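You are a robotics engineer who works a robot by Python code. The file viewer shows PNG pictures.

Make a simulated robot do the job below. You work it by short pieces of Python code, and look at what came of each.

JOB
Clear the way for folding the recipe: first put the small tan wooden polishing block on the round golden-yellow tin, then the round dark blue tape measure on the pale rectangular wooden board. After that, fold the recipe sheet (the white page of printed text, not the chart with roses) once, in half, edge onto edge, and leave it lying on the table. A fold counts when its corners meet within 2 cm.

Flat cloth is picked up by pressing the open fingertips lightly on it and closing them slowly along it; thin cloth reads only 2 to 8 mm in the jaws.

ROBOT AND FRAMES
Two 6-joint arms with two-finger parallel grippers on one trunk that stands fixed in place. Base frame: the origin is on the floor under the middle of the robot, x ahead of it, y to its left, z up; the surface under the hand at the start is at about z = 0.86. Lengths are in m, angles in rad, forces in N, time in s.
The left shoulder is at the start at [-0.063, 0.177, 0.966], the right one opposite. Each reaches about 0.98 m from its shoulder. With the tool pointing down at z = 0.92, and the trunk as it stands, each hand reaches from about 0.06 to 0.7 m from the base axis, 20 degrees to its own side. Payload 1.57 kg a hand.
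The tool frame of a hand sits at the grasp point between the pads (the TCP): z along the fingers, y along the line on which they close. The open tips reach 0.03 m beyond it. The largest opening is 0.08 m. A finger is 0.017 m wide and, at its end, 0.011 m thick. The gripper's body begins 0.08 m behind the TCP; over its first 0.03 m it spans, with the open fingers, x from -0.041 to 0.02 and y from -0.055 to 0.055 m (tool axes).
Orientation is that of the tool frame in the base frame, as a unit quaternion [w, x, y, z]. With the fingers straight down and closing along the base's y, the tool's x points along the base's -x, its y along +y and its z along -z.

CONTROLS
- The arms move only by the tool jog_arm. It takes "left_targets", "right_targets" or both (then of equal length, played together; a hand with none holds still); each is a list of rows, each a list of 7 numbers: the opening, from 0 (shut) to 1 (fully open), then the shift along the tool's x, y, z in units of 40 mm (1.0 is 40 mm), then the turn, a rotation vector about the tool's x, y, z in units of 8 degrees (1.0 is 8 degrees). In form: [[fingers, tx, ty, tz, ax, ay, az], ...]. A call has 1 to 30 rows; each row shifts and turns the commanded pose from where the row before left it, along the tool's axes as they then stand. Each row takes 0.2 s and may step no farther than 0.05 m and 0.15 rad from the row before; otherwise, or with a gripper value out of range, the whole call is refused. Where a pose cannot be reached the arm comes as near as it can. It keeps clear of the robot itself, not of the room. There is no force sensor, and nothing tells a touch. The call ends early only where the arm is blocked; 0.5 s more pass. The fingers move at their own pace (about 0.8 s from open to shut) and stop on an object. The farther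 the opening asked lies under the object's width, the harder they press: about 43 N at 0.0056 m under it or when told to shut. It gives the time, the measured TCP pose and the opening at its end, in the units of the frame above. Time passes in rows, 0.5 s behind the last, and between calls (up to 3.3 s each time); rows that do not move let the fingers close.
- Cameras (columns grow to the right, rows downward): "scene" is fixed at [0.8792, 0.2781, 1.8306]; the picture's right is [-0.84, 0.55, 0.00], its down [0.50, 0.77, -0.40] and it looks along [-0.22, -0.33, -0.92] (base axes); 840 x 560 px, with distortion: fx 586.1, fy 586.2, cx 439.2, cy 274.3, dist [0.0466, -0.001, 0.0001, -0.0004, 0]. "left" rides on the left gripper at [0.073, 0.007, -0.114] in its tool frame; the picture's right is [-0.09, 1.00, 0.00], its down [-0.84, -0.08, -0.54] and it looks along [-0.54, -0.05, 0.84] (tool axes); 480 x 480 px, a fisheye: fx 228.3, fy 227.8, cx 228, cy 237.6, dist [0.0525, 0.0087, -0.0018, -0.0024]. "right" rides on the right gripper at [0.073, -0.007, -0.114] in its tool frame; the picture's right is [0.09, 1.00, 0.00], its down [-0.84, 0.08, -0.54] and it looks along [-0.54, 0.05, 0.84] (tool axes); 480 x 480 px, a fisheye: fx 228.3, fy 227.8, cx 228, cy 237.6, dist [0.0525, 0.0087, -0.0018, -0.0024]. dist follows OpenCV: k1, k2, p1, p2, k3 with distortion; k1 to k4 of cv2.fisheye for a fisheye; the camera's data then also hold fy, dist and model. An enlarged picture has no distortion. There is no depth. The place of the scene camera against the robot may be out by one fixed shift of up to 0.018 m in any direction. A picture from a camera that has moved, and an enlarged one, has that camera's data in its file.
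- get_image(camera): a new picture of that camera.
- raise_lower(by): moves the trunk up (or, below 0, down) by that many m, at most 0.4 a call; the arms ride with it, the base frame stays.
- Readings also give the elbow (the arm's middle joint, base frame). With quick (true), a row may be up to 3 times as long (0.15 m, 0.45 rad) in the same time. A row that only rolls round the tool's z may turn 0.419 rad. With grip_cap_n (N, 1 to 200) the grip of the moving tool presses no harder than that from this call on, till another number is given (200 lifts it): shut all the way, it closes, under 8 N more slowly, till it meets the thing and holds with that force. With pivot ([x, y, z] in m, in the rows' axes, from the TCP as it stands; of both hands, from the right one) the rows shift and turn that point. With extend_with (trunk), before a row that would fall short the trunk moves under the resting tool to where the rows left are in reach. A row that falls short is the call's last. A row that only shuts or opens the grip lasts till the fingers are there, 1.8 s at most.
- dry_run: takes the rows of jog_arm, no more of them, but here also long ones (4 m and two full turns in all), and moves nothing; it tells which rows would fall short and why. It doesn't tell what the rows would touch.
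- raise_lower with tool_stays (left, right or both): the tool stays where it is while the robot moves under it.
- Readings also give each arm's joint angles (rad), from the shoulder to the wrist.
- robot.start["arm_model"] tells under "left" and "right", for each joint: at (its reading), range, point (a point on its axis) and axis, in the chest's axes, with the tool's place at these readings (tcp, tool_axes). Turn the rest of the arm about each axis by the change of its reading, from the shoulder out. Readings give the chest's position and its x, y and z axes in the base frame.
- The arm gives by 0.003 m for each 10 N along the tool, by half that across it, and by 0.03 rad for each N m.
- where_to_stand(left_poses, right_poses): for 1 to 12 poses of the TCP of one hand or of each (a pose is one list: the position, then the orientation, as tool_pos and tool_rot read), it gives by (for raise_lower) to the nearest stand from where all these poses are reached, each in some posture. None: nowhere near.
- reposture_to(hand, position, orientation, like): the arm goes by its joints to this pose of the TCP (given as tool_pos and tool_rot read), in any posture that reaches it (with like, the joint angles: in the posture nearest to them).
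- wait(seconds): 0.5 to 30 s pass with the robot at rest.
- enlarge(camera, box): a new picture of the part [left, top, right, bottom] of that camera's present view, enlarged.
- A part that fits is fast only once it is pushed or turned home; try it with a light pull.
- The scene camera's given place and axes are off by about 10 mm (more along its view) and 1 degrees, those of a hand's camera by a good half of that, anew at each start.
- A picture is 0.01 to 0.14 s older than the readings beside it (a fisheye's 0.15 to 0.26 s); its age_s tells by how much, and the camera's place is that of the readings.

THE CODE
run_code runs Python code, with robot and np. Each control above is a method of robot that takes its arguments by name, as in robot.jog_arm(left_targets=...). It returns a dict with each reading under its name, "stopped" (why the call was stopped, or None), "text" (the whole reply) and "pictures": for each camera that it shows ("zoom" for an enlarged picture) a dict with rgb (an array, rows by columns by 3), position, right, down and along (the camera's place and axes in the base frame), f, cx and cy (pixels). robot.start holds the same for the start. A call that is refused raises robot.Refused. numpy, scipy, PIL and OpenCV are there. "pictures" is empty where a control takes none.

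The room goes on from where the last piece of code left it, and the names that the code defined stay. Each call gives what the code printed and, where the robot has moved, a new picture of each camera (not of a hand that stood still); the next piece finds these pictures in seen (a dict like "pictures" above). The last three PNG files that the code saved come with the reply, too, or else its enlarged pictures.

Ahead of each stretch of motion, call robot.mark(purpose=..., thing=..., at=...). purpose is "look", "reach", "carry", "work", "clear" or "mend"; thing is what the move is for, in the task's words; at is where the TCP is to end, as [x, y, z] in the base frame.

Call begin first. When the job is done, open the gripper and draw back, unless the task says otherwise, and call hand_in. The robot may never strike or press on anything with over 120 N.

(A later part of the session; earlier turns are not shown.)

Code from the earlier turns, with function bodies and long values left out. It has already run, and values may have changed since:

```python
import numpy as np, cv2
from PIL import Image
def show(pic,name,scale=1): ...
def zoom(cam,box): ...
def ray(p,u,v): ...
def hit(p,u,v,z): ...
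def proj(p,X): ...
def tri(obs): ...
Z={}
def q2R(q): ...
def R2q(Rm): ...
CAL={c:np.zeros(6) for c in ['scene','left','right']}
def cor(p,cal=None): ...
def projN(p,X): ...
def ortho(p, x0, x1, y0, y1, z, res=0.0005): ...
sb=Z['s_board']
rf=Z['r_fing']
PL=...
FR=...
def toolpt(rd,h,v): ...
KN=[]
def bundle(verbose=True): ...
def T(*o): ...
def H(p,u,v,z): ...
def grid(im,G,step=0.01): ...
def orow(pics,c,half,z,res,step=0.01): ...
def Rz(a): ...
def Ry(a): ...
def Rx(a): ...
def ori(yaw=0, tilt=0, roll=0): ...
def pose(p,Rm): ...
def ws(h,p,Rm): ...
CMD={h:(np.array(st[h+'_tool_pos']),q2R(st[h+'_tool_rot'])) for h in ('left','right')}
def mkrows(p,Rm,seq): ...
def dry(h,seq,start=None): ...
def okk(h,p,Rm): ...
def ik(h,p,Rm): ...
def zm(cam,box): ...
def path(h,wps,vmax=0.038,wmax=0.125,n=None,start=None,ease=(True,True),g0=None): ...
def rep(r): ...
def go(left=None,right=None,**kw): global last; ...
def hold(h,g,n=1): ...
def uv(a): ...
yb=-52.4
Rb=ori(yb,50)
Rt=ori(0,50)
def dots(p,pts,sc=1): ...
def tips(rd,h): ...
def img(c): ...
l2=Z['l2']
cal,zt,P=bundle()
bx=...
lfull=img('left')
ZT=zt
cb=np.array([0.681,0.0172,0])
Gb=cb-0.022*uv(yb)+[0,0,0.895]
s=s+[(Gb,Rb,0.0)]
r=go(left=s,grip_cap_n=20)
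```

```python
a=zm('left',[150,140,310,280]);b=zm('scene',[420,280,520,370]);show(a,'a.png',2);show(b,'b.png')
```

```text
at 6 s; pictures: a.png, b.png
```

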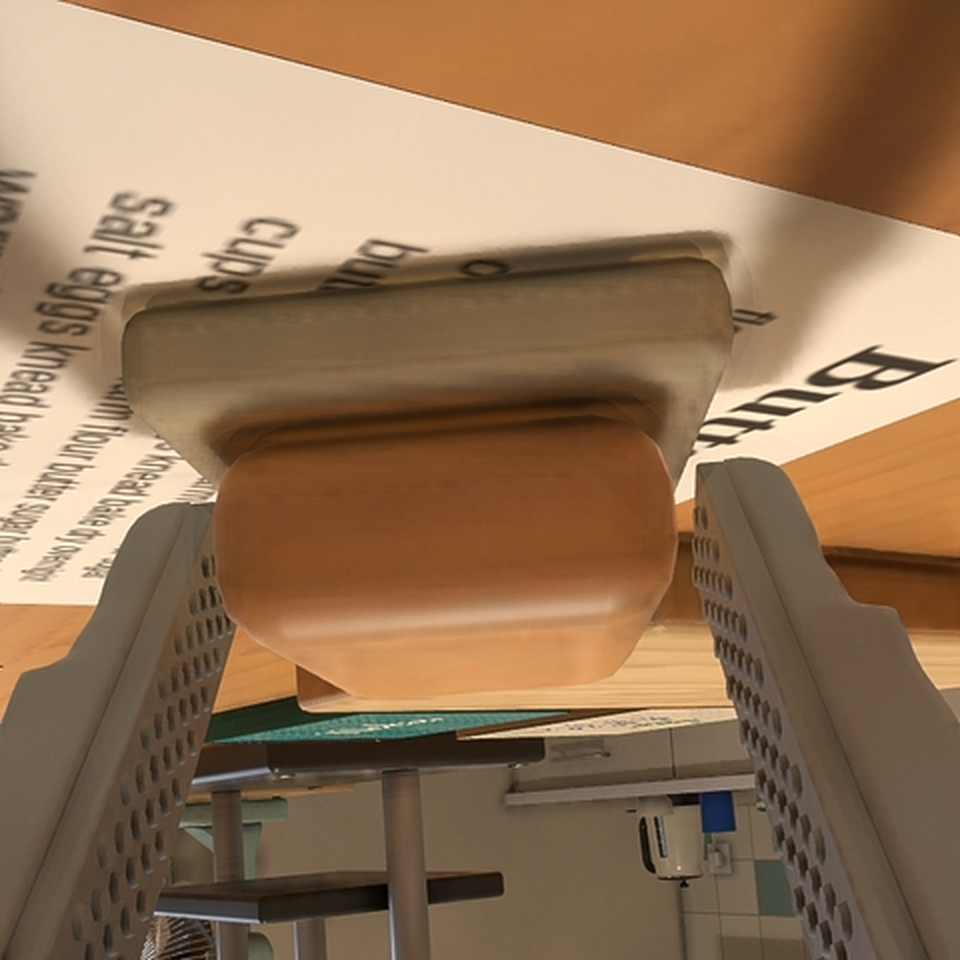

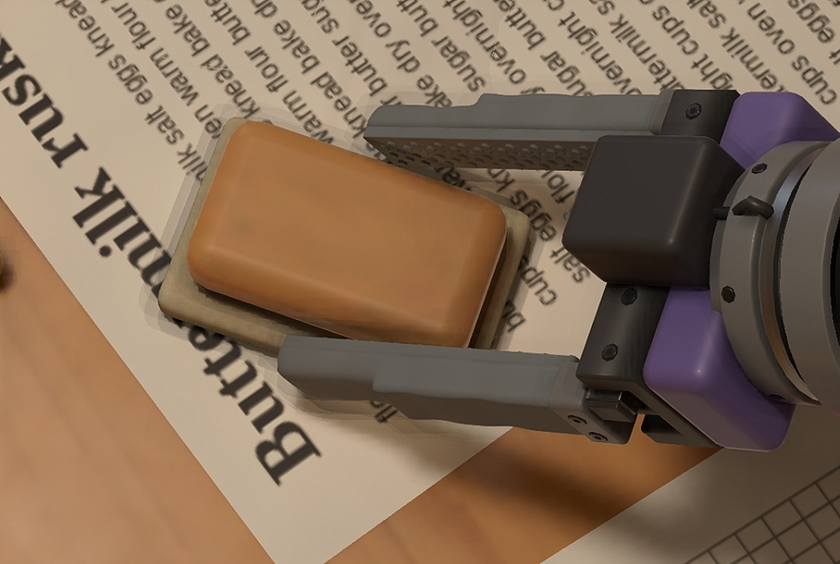

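```python
Pt=np.array([0.8625,0.2238,0])-0.022*uv(0)+[0,0,0.895+0.0175]
robot.mark(purpose='carry',thing='small tan wooden polishing block',at=[float(v) for v in Pt])
r=go(left=path('left',[(Gb+[0,0,0.04],Rb,0)],vmax=0.02))
```

```text
left [0.6679 0.0342 0.9353] err mm [ 0.3 -0.4  0.3] rot deg [ 0.19  0.04 -0.18] w 0.0587
right [ 0.5164 -0.1795  1.1225] err mm [ 0.1  0.  -0.1] rot deg [0. 0. 0.] w 0.0798
stopped: None clock 7.7 chest [-0.0934, -0.0003, 0.9714]
at 8 s; pictures: scene, left
```

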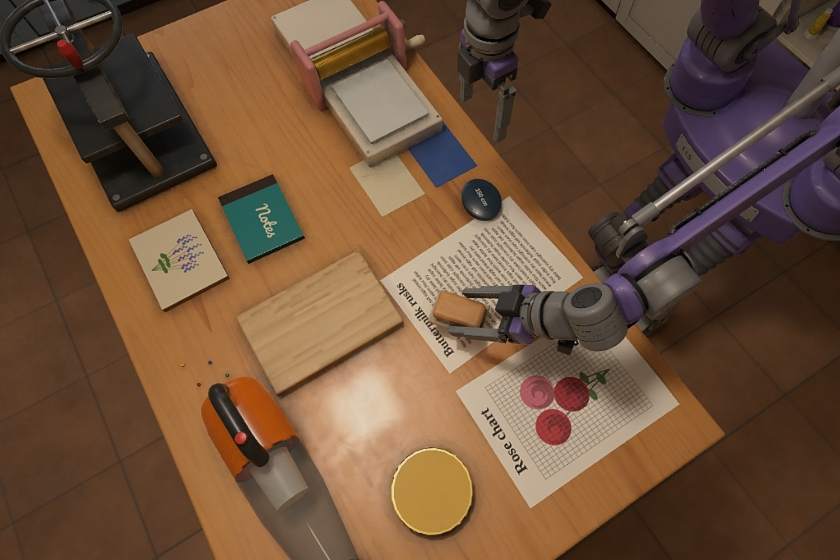

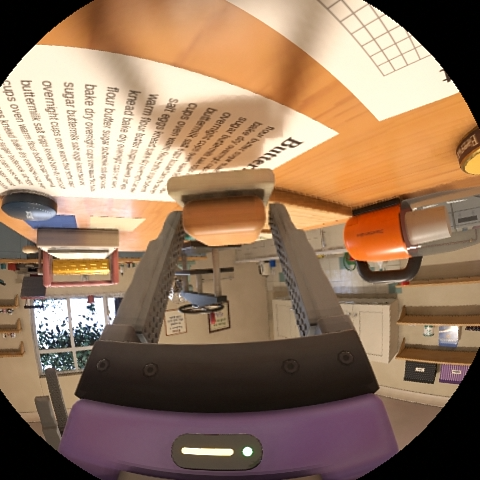

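```python
a2=zm('left',[150,140,310,280]);b2=zm('scene',[420,270,520,360]);show(a2,'a.png',2);show(b2,'b.png')
```

```text
at 8 s; pictures: a.png, b.png
```

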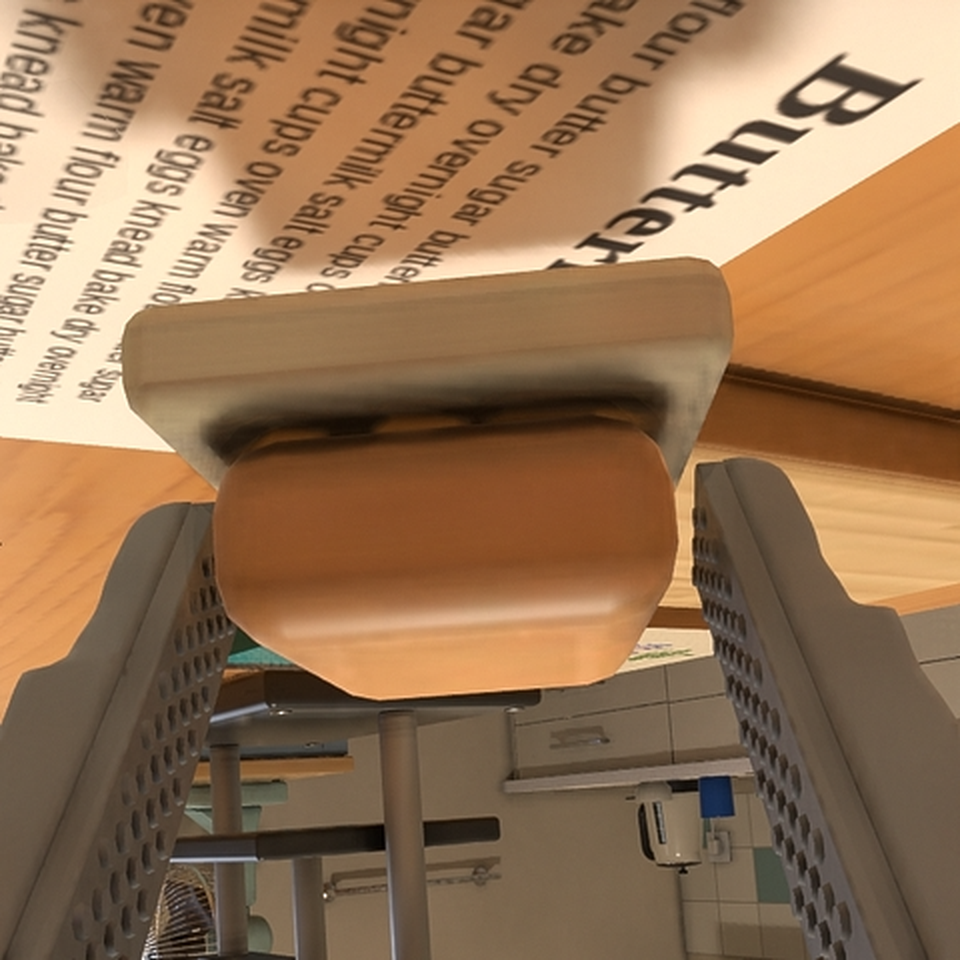

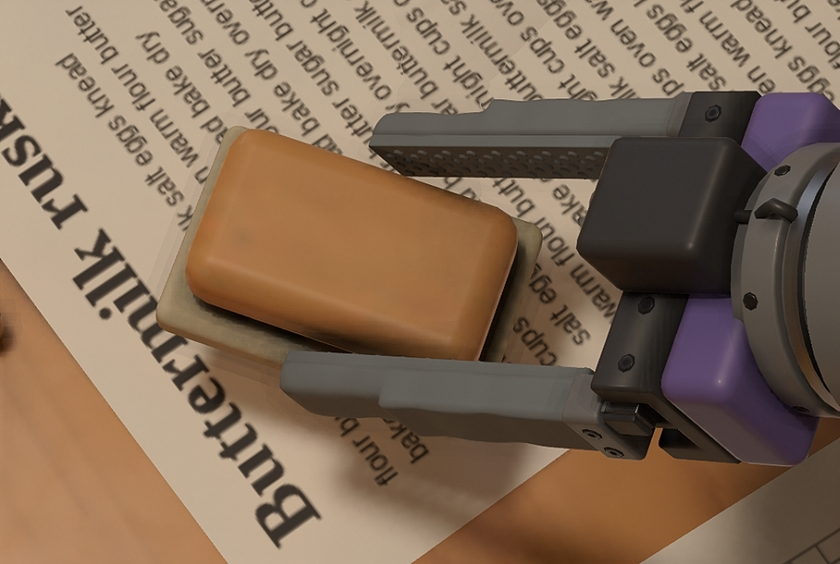

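```python
mid=(CMD['left'][0]+Pt)/2;mid[2]=0.95
s=path('left',[(mid,ori(-26,50),0),(Pt+[-0.004,-0.004,0.022],Rt,0),(Pt+[0,0,0.001],Rt,0)],vmax=0.032,wmax=0.11)
print(len(s),dry('left',s)['text']);print(np.array([q[0] for q in s]))
r=go(left=s)
a=zm('left',[130,120,330,290]);b=zm('scene',[370,430,510,550]);show(a,'a.png',2);show(b,'b.png')
```

```text
12 every row is in reach
[[0.6746 0.0423 0.9373]
 [0.6886 0.0575 0.9414]
 [0.7084 0.0792 0.9458]
 [0.7281 0.1008 0.9486]
 [0.7476 0.1222 0.9499]
 [0.7677 0.1442 0.9497]
 [0.7881 0.1669 0.9482]
 [0.8086 0.1895 0.9453]
 [0.8268 0.2095 0.9403]
 [0.8362 0.2195 0.9348]
 [0.8396 0.2229 0.921 ]
 [0.8405 0.2238 0.9135]]
left [0.8403 0.224  0.9155] err mm [-0.2  0.2  2. ] rot deg [0.1  0.1  0.05] w 0.0587
right [ 0.516  -0.1797  1.1227] err mm [-0.3 -0.2  0.1] rot deg [0. 0. 0.] w 0.0798
stopped: None clock 10.5 chest [-0.0937, -0.0004, 0.9714]
at 11 s; pictures: scene, left, a.png, b.png
```

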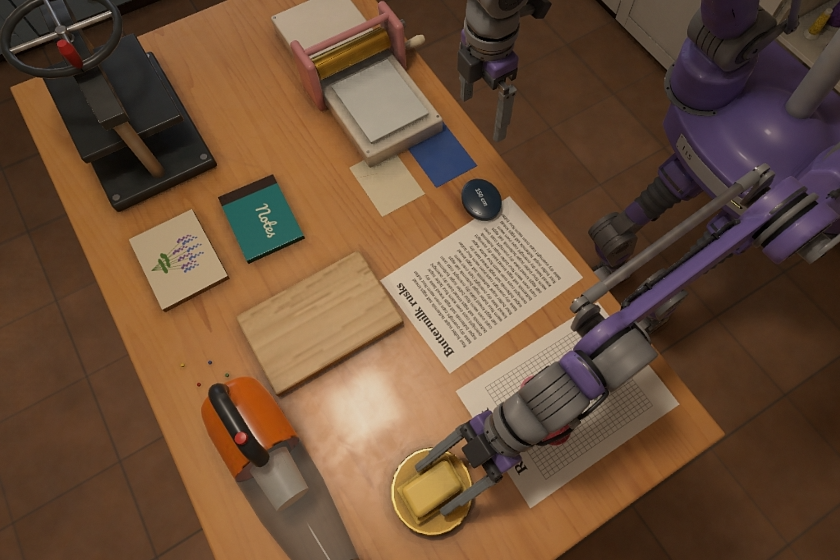

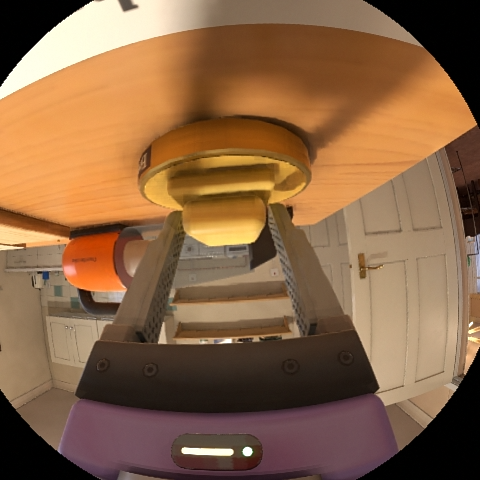

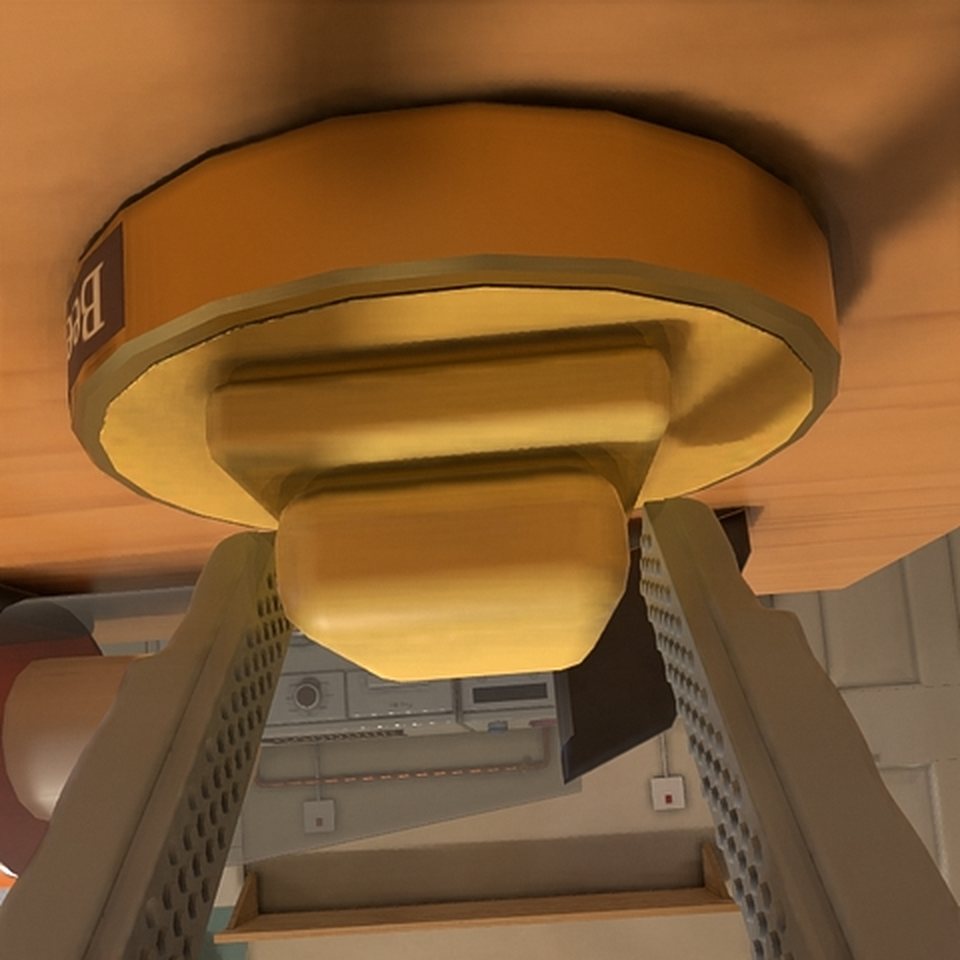

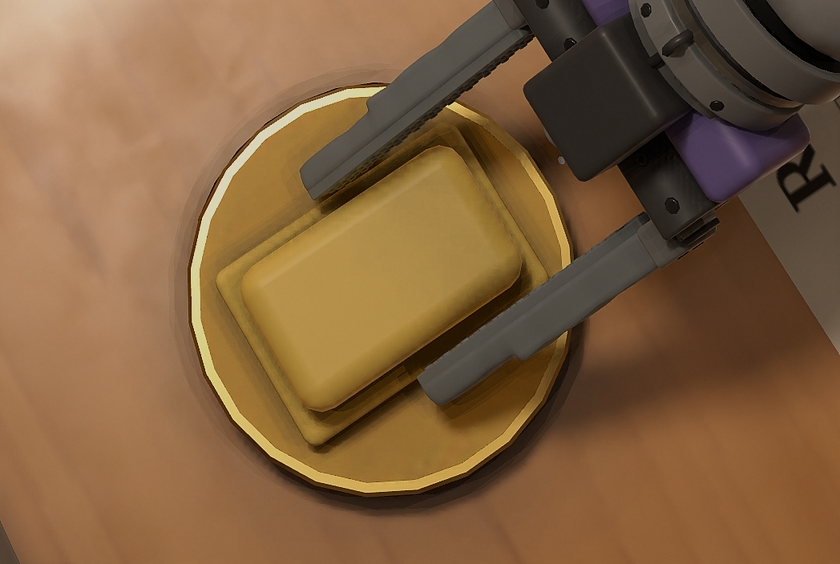

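```python
q=cor(a)
Xb=hit(q,470/2,102/2,ZT-0.0003);print('tin foot',Xb)
for v in (255,268,287):
    o,d=ray(q,475/2,v/2);print(v,o+d*((Xb[0]+(0.003 if v==287 else 0))-o[0])/d[0])
o,d=ray(q,440/2,362/2);print('block near bottom edge',o+d*(0.8625-0.045-o[0])/d[0])
o,d=ray(q,440/2,343/2);print('shadow edge',o+d*(0.8625-0.045-o[0])/d[0])
```

```text
tin foot [0.7974 0.2299 0.8593]
255 [0.7974 0.2293 0.8766]
268 [0.7974 0.2292 0.878 ]
287 [0.8004 0.229  0.8785]
block near bottom edge [0.8175 0.2238 0.879 ]
shadow edge [0.8175 0.2239 0.8765]
at 11 s; pictures: none, as the robot has not moved
```

```python
r=go(left=[(Pt+[0,0,-0.0008],Rt,0),(Pt+[0,0,-0.0008],Rt,0)])
robot.mark(purpose='clear',thing='small tan wooden polishing block',at=[float(v) for v in Pt+[-0.05,0,0.06]])
r=go(left=hold('left',1.0,1))
ct=np.array([0.5127,-0.1635,0]);yt=83.0
Rtp=ori(yt,40);Gt=ct-0.0155*uv(yt)+[0,0,0.8912];PREt=Gt-0.015*uv(yt)+[0,0,0.045]
Rbd=ori(3,40);Pbd=np.array([0.812,-0.115,0.8912+0.018])
print(dry('right',[(PREt,Rtp,1),(Gt,Rtp,1),(Gt+[0,0,0.06],Rtp,1),(Pbd+[-0.01,0,0.035],Rbd,1),(Pbd,Rbd,1)])['text'])
print(ik('right',Gt,Rtp),ik('right',Pbd,Rbd),ik('right',Pbd+[0,0,0.03],Rbd))
sh=zm('scene',[375,190,590,380]);im=sh['rgb'].astype(float).mean(2)
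bg=cv2.medianBlur(cv2.dilate(sh['rgb'][...,1],np.ones((5,5),np.uint8)),9).astype(float)
show(np.clip((bg-np.median(bg[200:350,350:500]))*8+128,0,255),'a.png');show(sh,'b.png')
```

```text
left [0.8401 0.224  0.9154] err mm [-0.4  0.2  3.7] rot deg [ 0.1  -0.31  0.05] w 0.0587
right [ 0.5165 -0.1784  1.1219] err mm [ 0.2  1.1 -0.7] rot deg [0. 0. 0.] w 0.0798
stopped: None clock 11.0 chest [-0.0939, -0.0005, 0.9715]
left [0.8406 0.2237 0.9123] err mm [ 0.1 -0.1  0.6] rot deg [-0.1  -0.05 -0.05] w 0.08
right [ 0.5169 -0.1783  1.1218] err mm [ 0.6  1.2 -0.8] rot deg [0. 0. 0.] w 0.0798
stopped: None clock 11.8 chest [-0.0936, -0.0004, 0.9714]
every row is in reach
[ 0.26   0.49   0.     1.964  0.732  1.541 -1.778  0.489] [-0.077  1.052  0.     1.389 -0.038  0.713  0.039  0.65 ] [-0.078  1.08   0.     1.266 -0.038  0.713  0.039  0.657]
at 12 s; pictures: scene, left, a.png, b.png
```

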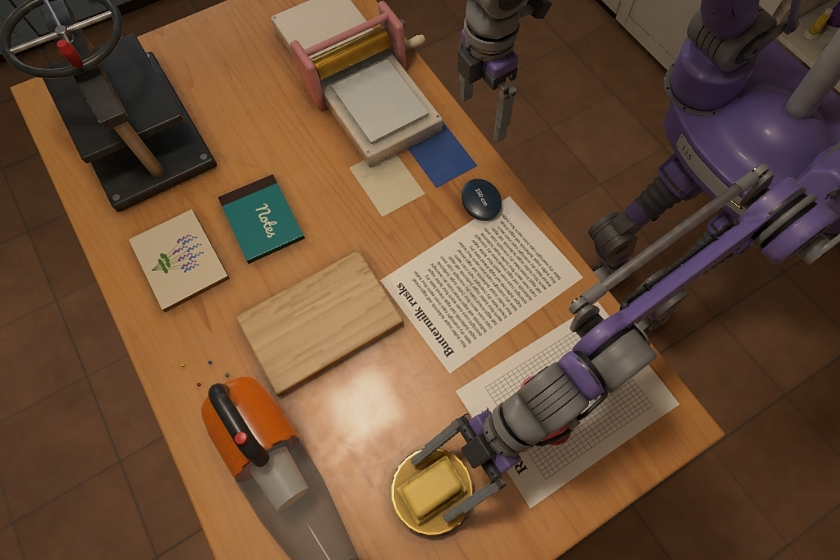

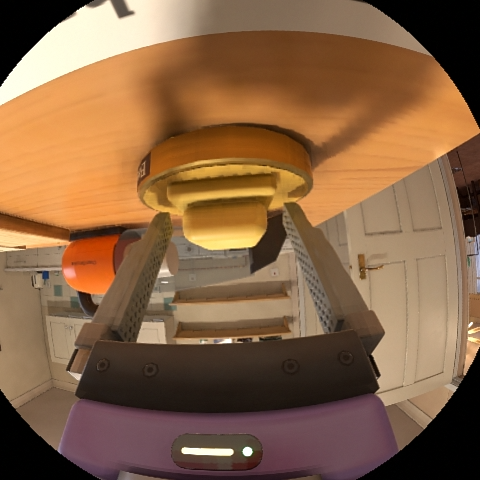

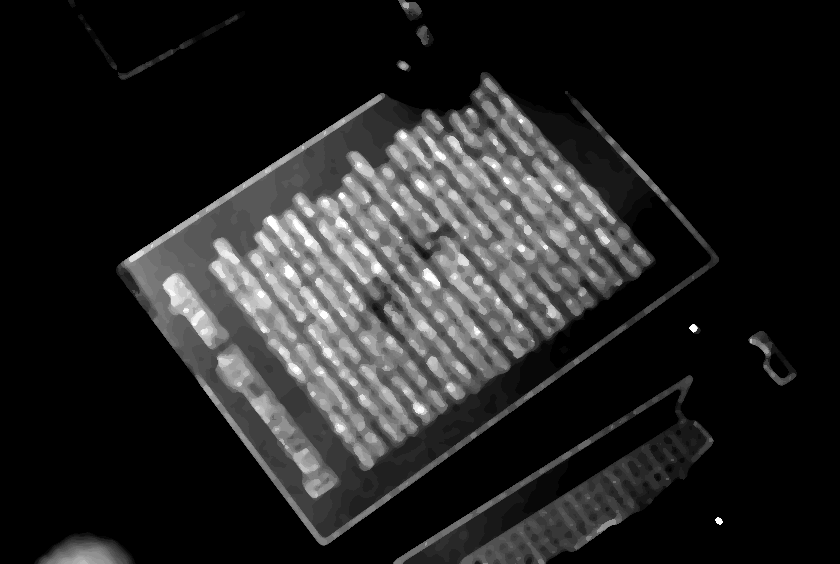

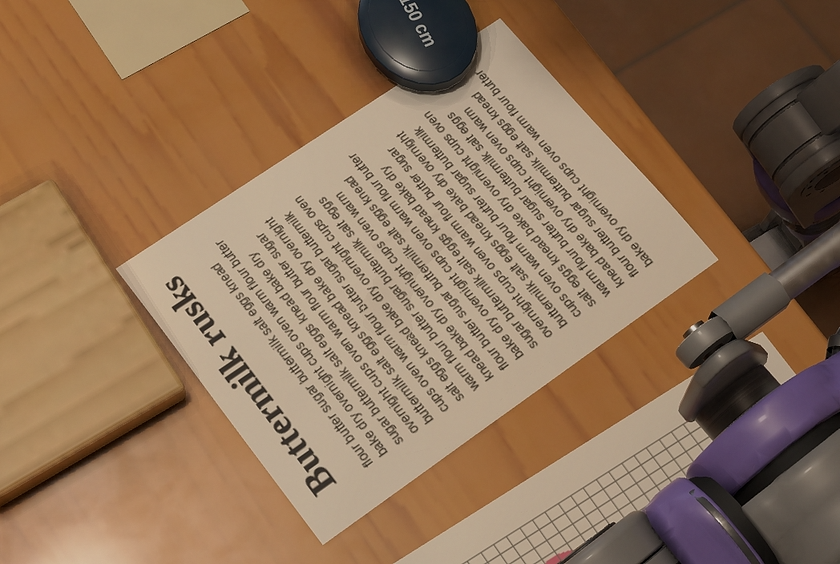

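```python
ys=np.degrees(np.arctan2(*((P['C']+P['D']-P['A']-P['B'])[[1,0]])));U=uv(ys);V=uv(ys+90);print(ys)
RL=ori(ys-90,0);RR=ori(ys+90,0)
HL=P['B']+0.024*U-0.02*V;HL[2]=0.945
p0=CMD['left'][0]
sl=path('left',[(p0+[-0.03,0,0.04],Rt,1),(np.array([0.66,0.16,0.99]),ori(-38,28),0.8),(HL,RL,0.5)])
sr_=path('right',[(PREt,Rtp,1)],n=len(sl))
print(len(sl),robot.dry_run(left_targets=mkrows(*CMD['left'],sl),right_targets=mkrows(*CMD['right'],sr_))['text'])
for a_,b_ in list(zip(sl,sr_))[::3]+[(sl[-1],sr_[-1])]: print(a_[0],ik('left',a_[0],a_[1]),b_[0])
```

```text
4.161609788300576
18 every row is in reach
[0.8337 0.2238 0.9226] [ 0.068  1.008  0.     1.476  0.113  0.541 -0.131  0.642] [ 0.5161 -0.1798  1.1184]
[0.7713 0.2165 0.969 ] [ 0.097  0.758  0.     1.513  0.295  0.674 -0.436  0.613] [ 0.5149 -0.1823  1.0862]
[0.699  0.1811 0.9873] [ 0.095  0.621  0.     1.485  0.386  0.93  -0.748  0.599] [ 0.5135 -0.185   1.0503]
[0.627  0.143  0.9888] [ 0.044  0.508  0.     1.502  0.321  1.133 -0.951  0.58 ] [ 0.5121 -0.1878  1.0145]
[0.5554 0.1015 0.9772] [-0.067  0.387  0.     1.574  0.162  1.262 -1.103  0.547] [ 0.5106 -0.1905  0.9786]
[0.4886 0.0576 0.9536] [-0.213  0.308  0.     1.682  0.001  1.382 -1.211  0.51 ] [ 0.5093 -0.1931  0.9452]
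[0.4708 0.045  0.945 ] [-0.259  0.295  0.     1.719 -0.041  1.415 -1.236  0.5  ] [ 0.509  -0.1938  0.9362]
at 12 s; pictures: scene
```

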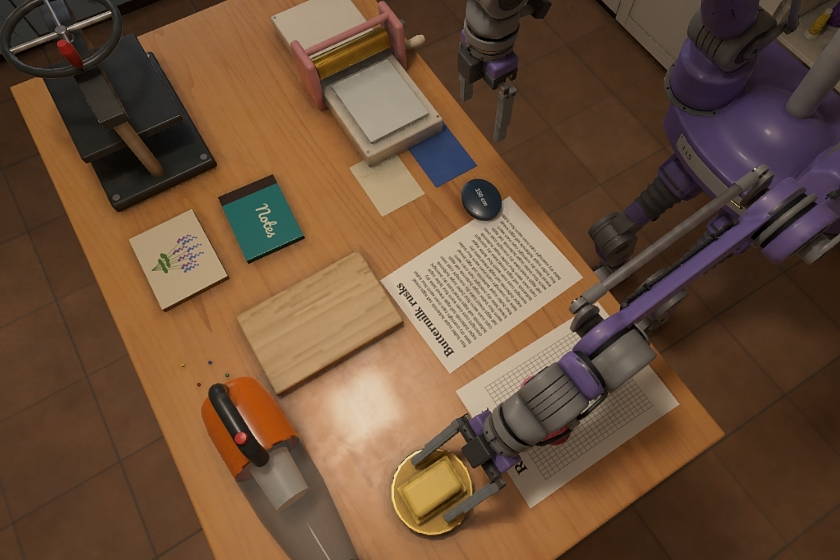

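```python
robot.mark(purpose='reach',thing='round dark blue tape measure',at=[float(v) for v in Gt])
r=go(left=sl,right=sr_,grip_cap_n=25)
r3=r
Z['r3']=zm('right',[120,60,340,260]);Z['s3']=zm('scene',[420,140,560,250]);Z['l3']=zm('left',[80,40,400,300])
show(Z['r3'],'a.png',2);show(Z['s3'],'b.png');show(Z['l3'],'c.png',2)
```

```text
left [0.4707 0.0451 0.9457] err mm [-0.1  0.1  0.7] rot deg [ 0.01 -0.16 -0.03] w 0.04
right [ 0.5101 -0.1917  0.9354] err mm [ 1.1  2.1 -0.8] rot deg [ 0.19  0.16 -0.35] w 0.0798
stopped: None clock 16.1 chest [-0.0935, -0.0003, 0.9714]
at 16 s; pictures: scene, right, left, a.png, b.png, c.png
```

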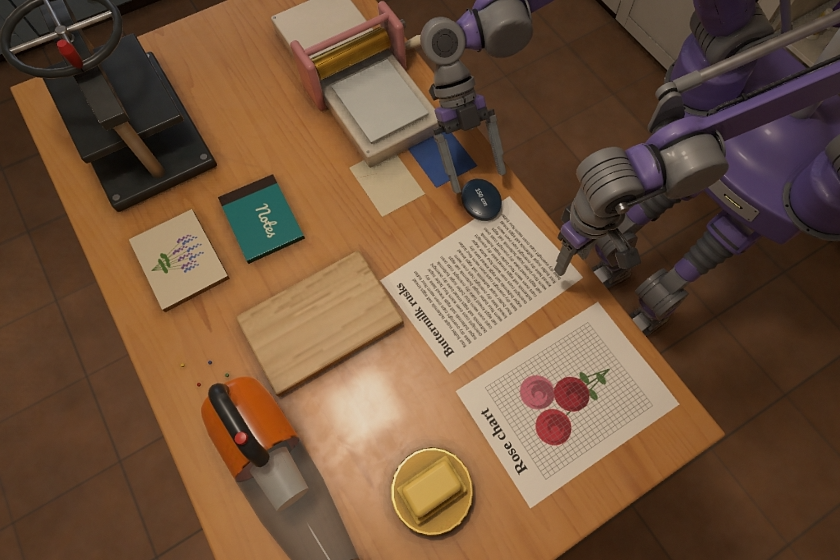

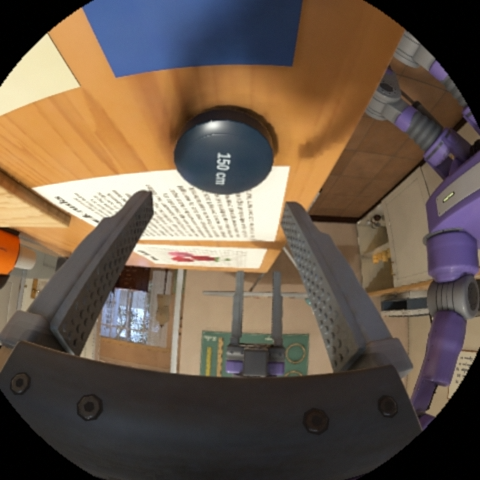

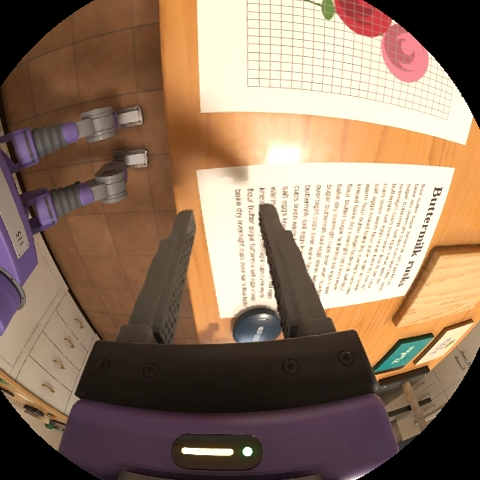

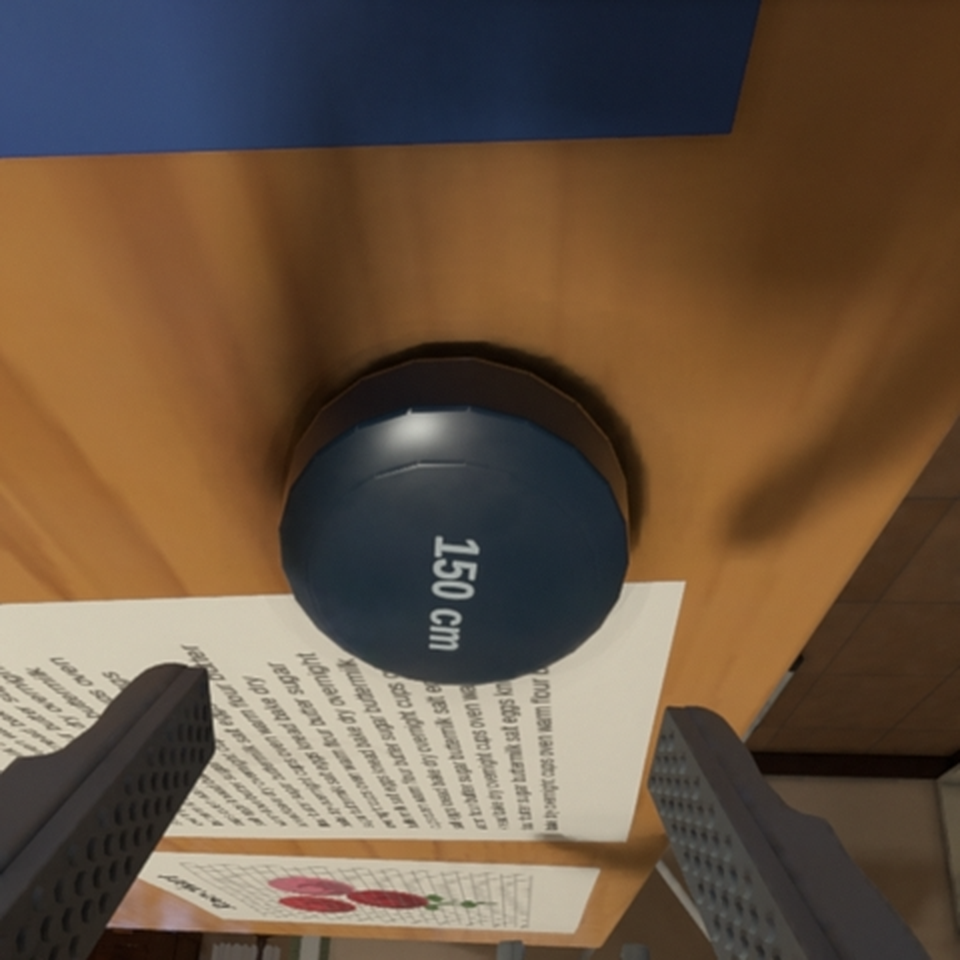

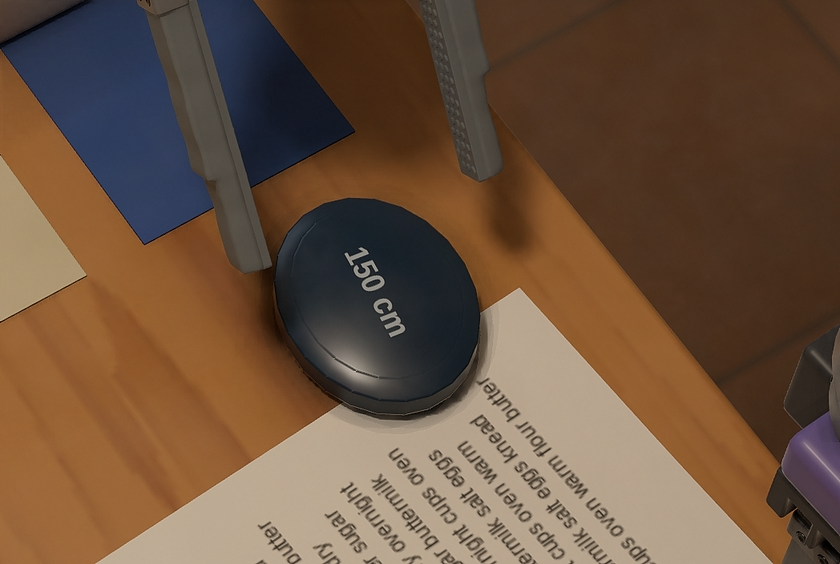

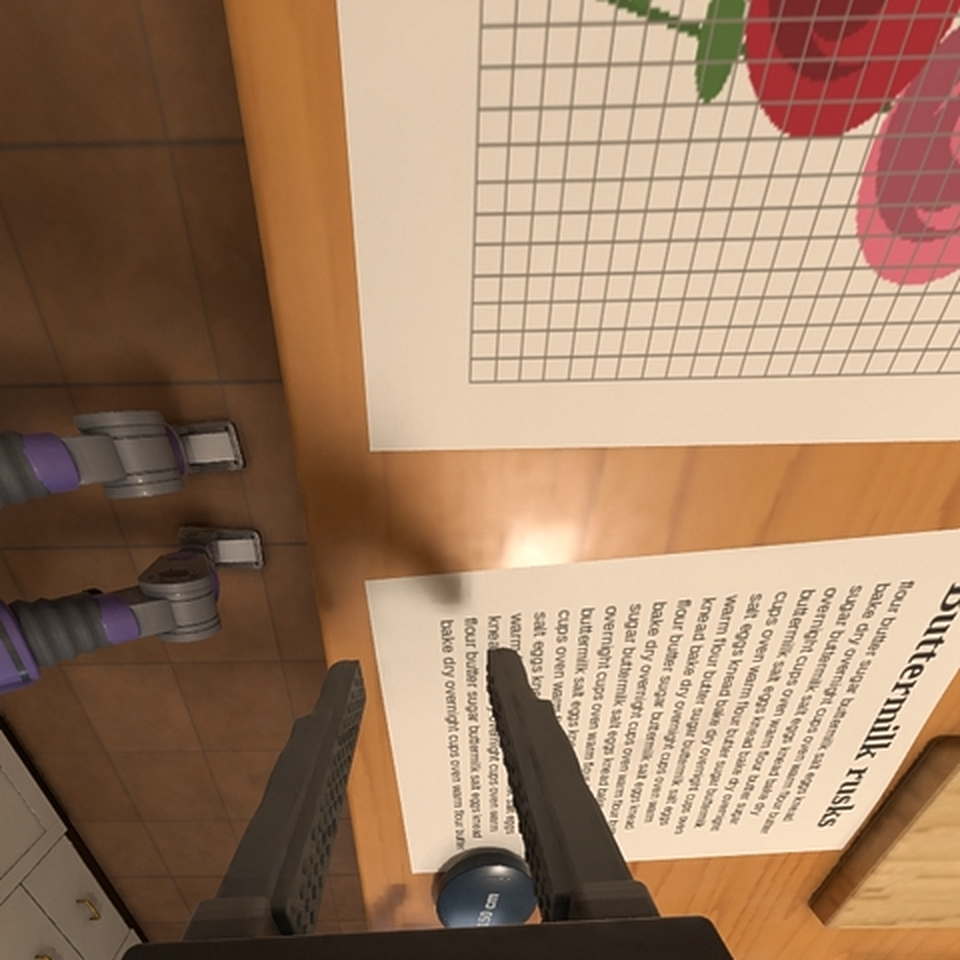

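```python
def h2(p,u,v): return (p,u/2-.25,v/2-.25)
r3p,l3p,s3p=Z['r3'],Z['l3'],Z['s3']
for k,u,v in [('A',686,582),('B',627,841),('bnl',731,133),('rnr',599,869),('rnl',577,934)]: PL[k].append(h2(r3p,u,v))
for k,u,v in [('B',366,580),('A',413,873),('D',842,850),('rnr',370,451),('gnr',470,382)]: PL[k].append(h2(l3p,u,v))
for k,u,v in [('A',520,288),('bnl',355,131),('bfl',144,244),('cnl',87,275)]: PL[k].append((s3p,u,v))
FR['tapetop'].append(h2(r3p,451,598))
cal,zt,P=bundle();CAL.update(cal);ZT=zt
for k in 'ABCD': print(k,P[k])
for a_,b_ in ['AB','BC','CD','DA']: print(a_,b_,np.linalg.norm(P[a_]-P[b_]))
im=orow([Z['s_tape'],r3p,s3p],(0.512,-0.166),0.05,0.873,0.00025);show(im,'a.png')
# tape centre in the tool's y, from the two widest points
for u,v in [(280,530),(629,548)]:
    X=H(*h2(r3p,u,v),0.873);print(X,q2R(r3['right_tool_rot']).T@(X-np.array(r3['right_tool_pos'])))
show(dots(r3p,tips(r3,'right')+list(P.values()),2),'b.png');show(dots(s3p,tips(r3,'right')+list(P.values()),1),'c.png')
```

```text
A right [ 2.1 -0. ]
rnl right [-1.7 -0.7]
gfr right [-1.6 -1.3]
tip right [-0.5  1.3]
tip right [-1.1  1.5]
tip right [-2.2  0.2]
tip right [-3.5  1.1]
tip left [ 3.7 -1.6]
tip left [ 4.6 -1.7]
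tip left [ 0.3 -0.9]
tip left [-0.6 -1. ]
tip scene [ 0.4 -2.9]
tip scene [ 0.5 -1.8]
tip scene [-2.3 -4.4]
tip scene [-3.6  7.4]
tip scene [3.6 6.2]
cost 37.56621545706266 zt 0.8611370570094742 +- 0.0004929501457691213 0.00805404157676188 0.029983038796327292
scene [ 0.0025 -0.0072 -0.015  -0.0023  0.0052  0.0064]
left [-0.0042  0.0041 -0.0039  0.0002 -0.0029 -0.0006]
right [0.0095 0.0049 0.007  0.004  0.0037 0.0239]
A [ 0.4599 -0.1436  0.8611]
B [0.4453 0.0636 0.8611]
C [0.7385 0.085  0.8611]
D [ 0.7533 -0.1231  0.8611]
A B 0.2076816979536323
B C 0.2940494072877896
C D 0.20871246072707822
D A 0.29414339547634705
[ 0.5458 -0.1757  0.873 ] [ 0.0246 -0.0336  0.0608]
[ 0.4771 -0.1706  0.873 ] [0.0276 0.0352 0.0585]
at 16 s; pictures: a.png, b.png, c.png
```

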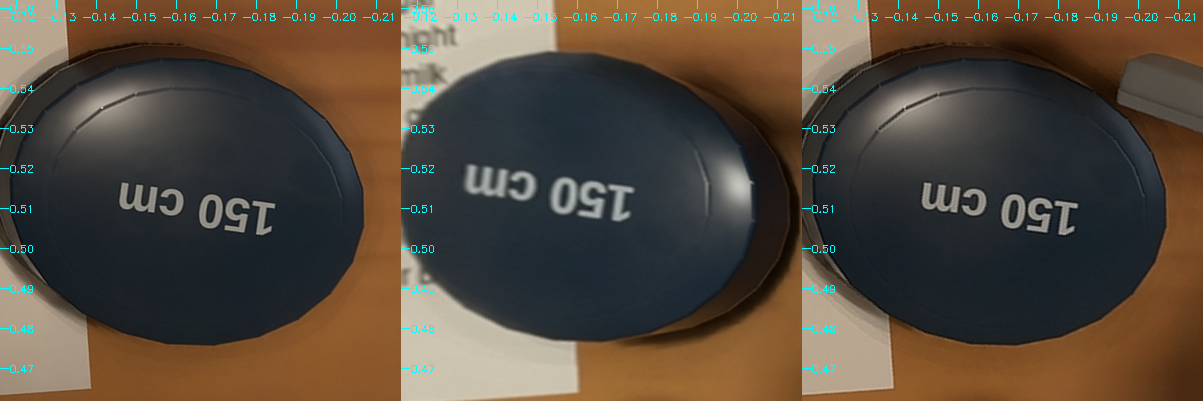

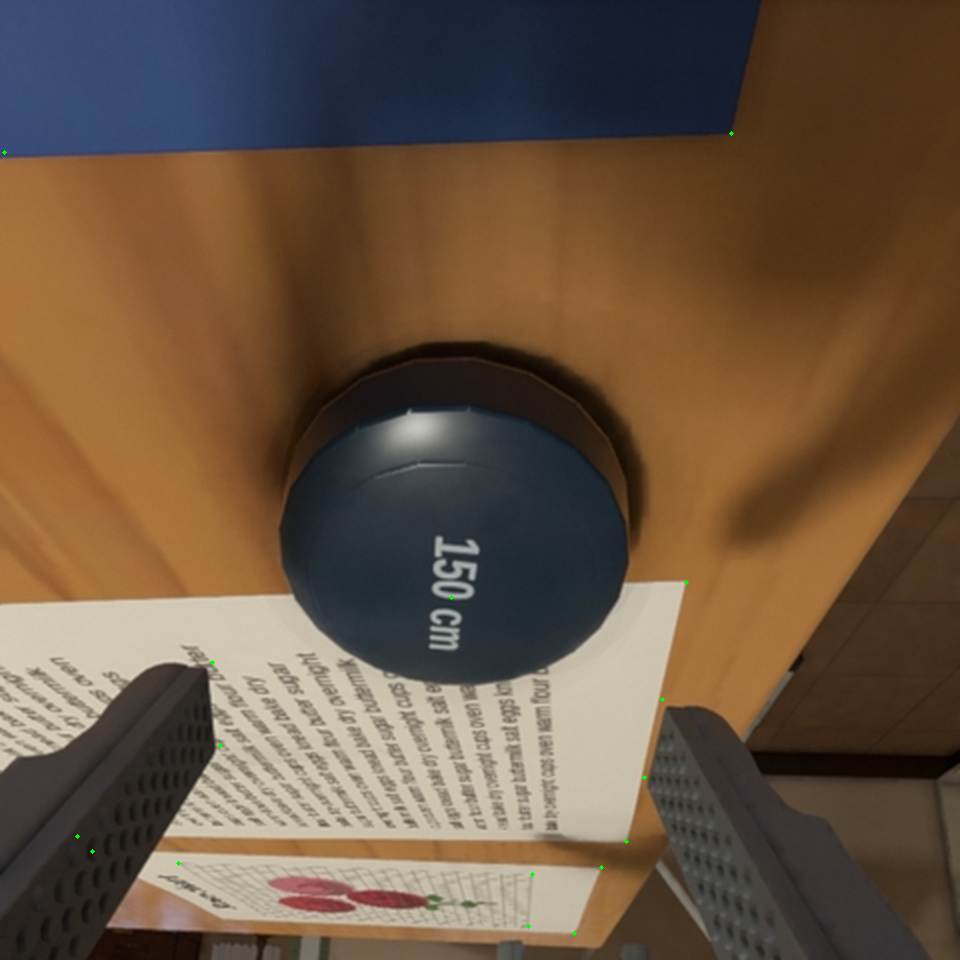

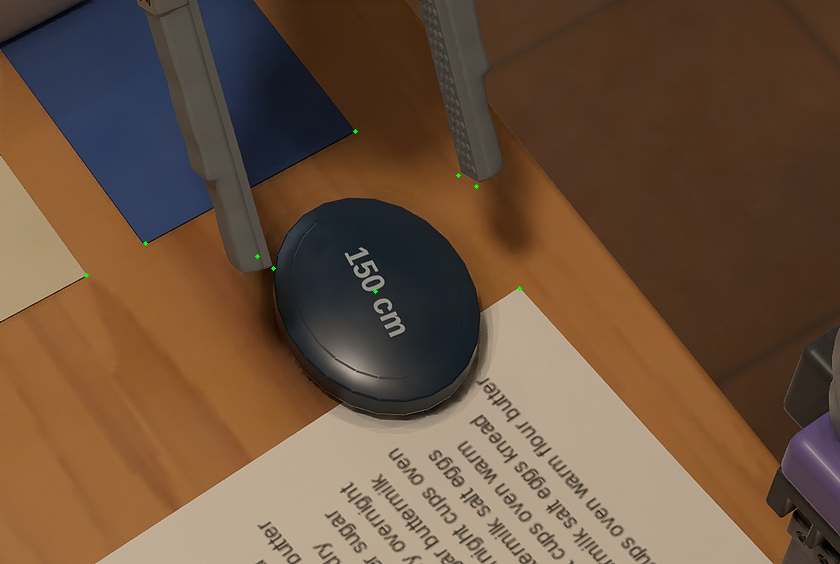

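```python
Gt=Gt+[-0.0003,-0.001,0.0015]
s=path('right',[(Gt,Rtp,1)],vmax=0.018)+[(Gt,Rtp,0.0)]
r=go(right=s,grip_cap_n=25)
a=zm('right',[120,120,340,280]);b=zm('scene',[420,140,560,250]);show(a,'a.png',2);show(b,'b.png')
```

```text
left [0.4709 0.0453 0.9457] err mm [0.1 0.3 0.7] rot deg [ 0.01 -0.16 -0.03] w 0.04
right [ 0.5119 -0.1792  0.8928] err mm [1.4 0.7 0.1] rot deg [0.3  0.19 0.26] w 0.0705
stopped: None clock 18.4 chest [-0.0934, -0.0003, 0.9714]
at 18 s; pictures: scene, right, a.png, b.png
```

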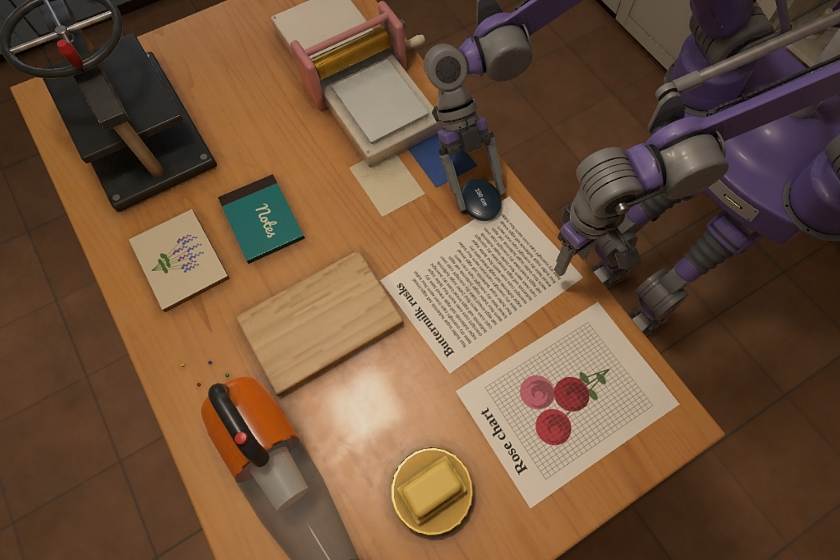

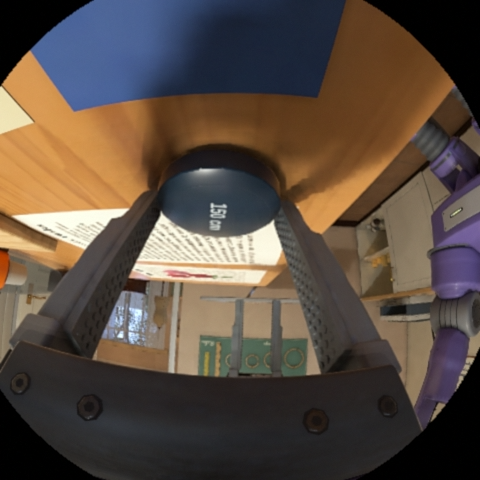

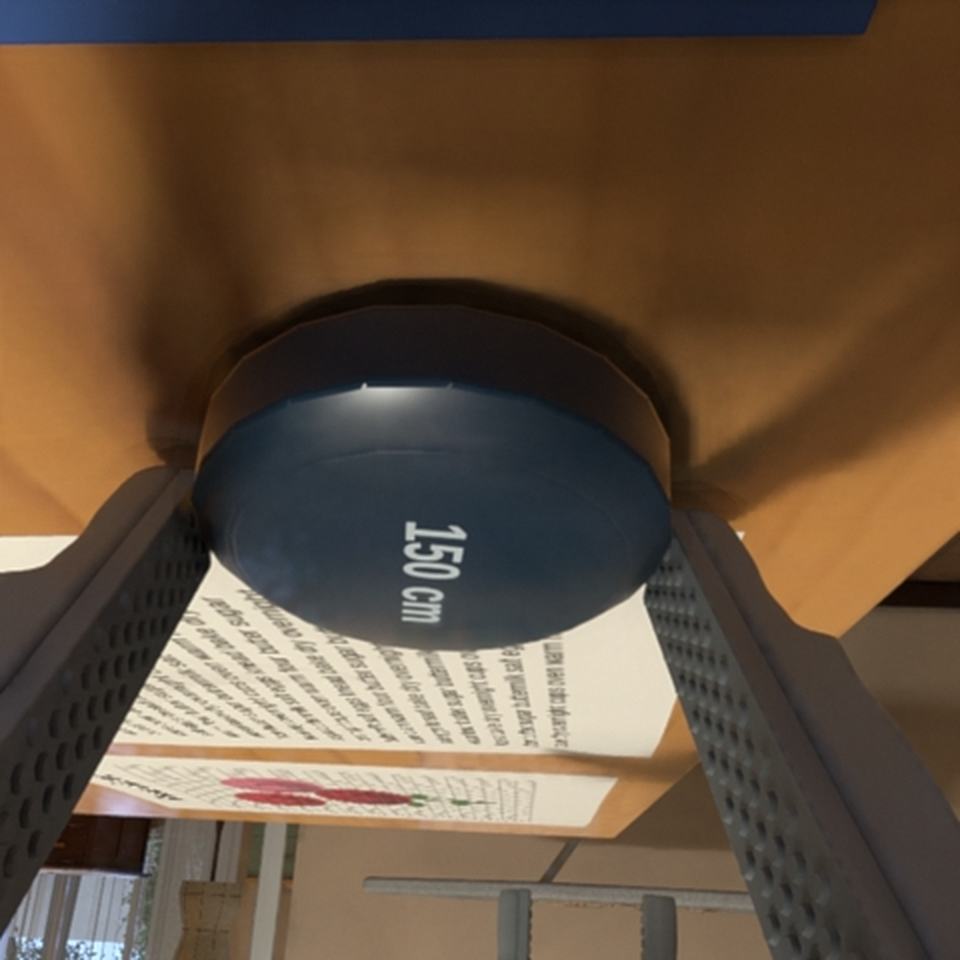

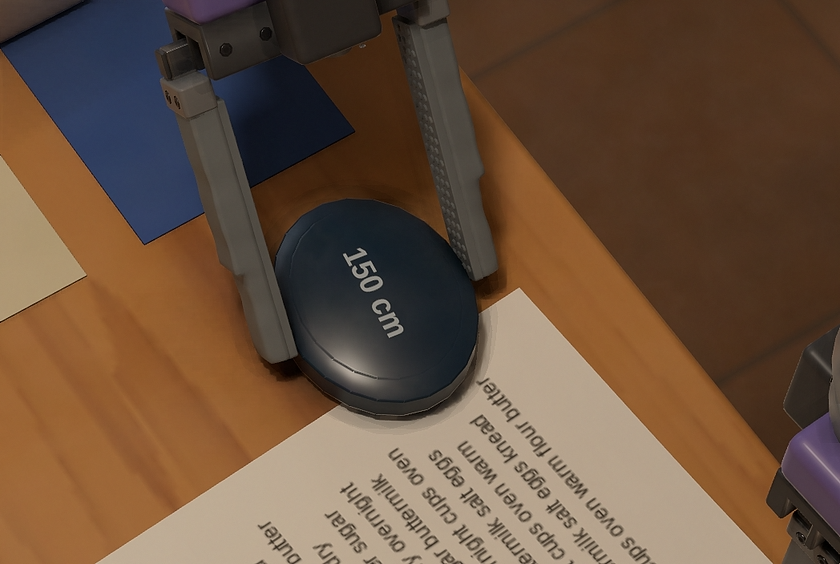

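```python
bd=[T((sb,434,263),(rf,443/2,668/2))[0],T((sb,526,403),(rf,751/2,682/2))[0],T((sb,191,395),(rf,428/2,940/2))[0],T((sb,275,553),(rf,673/2,953/2))[0]];print(np.array(bd))
Pbd=np.array([0.811,-0.112,Gt[2]+0.0195])
robot.mark(purpose='carry',thing='round dark blue tape measure',at=[float(v) for v in Pbd])
s=path('right',[(Gt+[0.004,0,0.035],Rtp,0),(np.array([0.66,-0.155,0.955]),ori(43,40),0),(Pbd+[-0.008,-0.002,0.022],Rbd,0),(Pbd+[0,0,0.001],Rbd,0)],vmax=0.033,wmax=0.125)
print(len(s),dry('right',s)['text'])
if dry('right',s)['text'].startswith('every'):
    r=go(right=s)
    a=zm('right',[120,100,340,280]);b=zm('scene',[280,230,440,370]);show(a,'a.png',2);show(b,'b.png')
```

```text
[[ 0.7621 -0.1872  0.8809]
 [ 0.7599 -0.0319  0.8796]
 [ 0.9949 -0.1877  0.8789]
 [ 0.9937 -0.0295  0.8804]]
16 every row is in reach
left [0.471  0.0453 0.9457] err mm [0.2 0.3 0.7] rot deg [ 0.01 -0.16 -0.03] w 0.04
right [ 0.8115 -0.1122  0.9118] err mm [ 0.5 -0.2 -1.4] rot deg [ 0.13  0.13 -0.02] w 0.0705
stopped: None clock 22.0 chest [-0.0932, -0.0003, 0.9714]
at 22 s; pictures: scene, right, a.png, b.png
```

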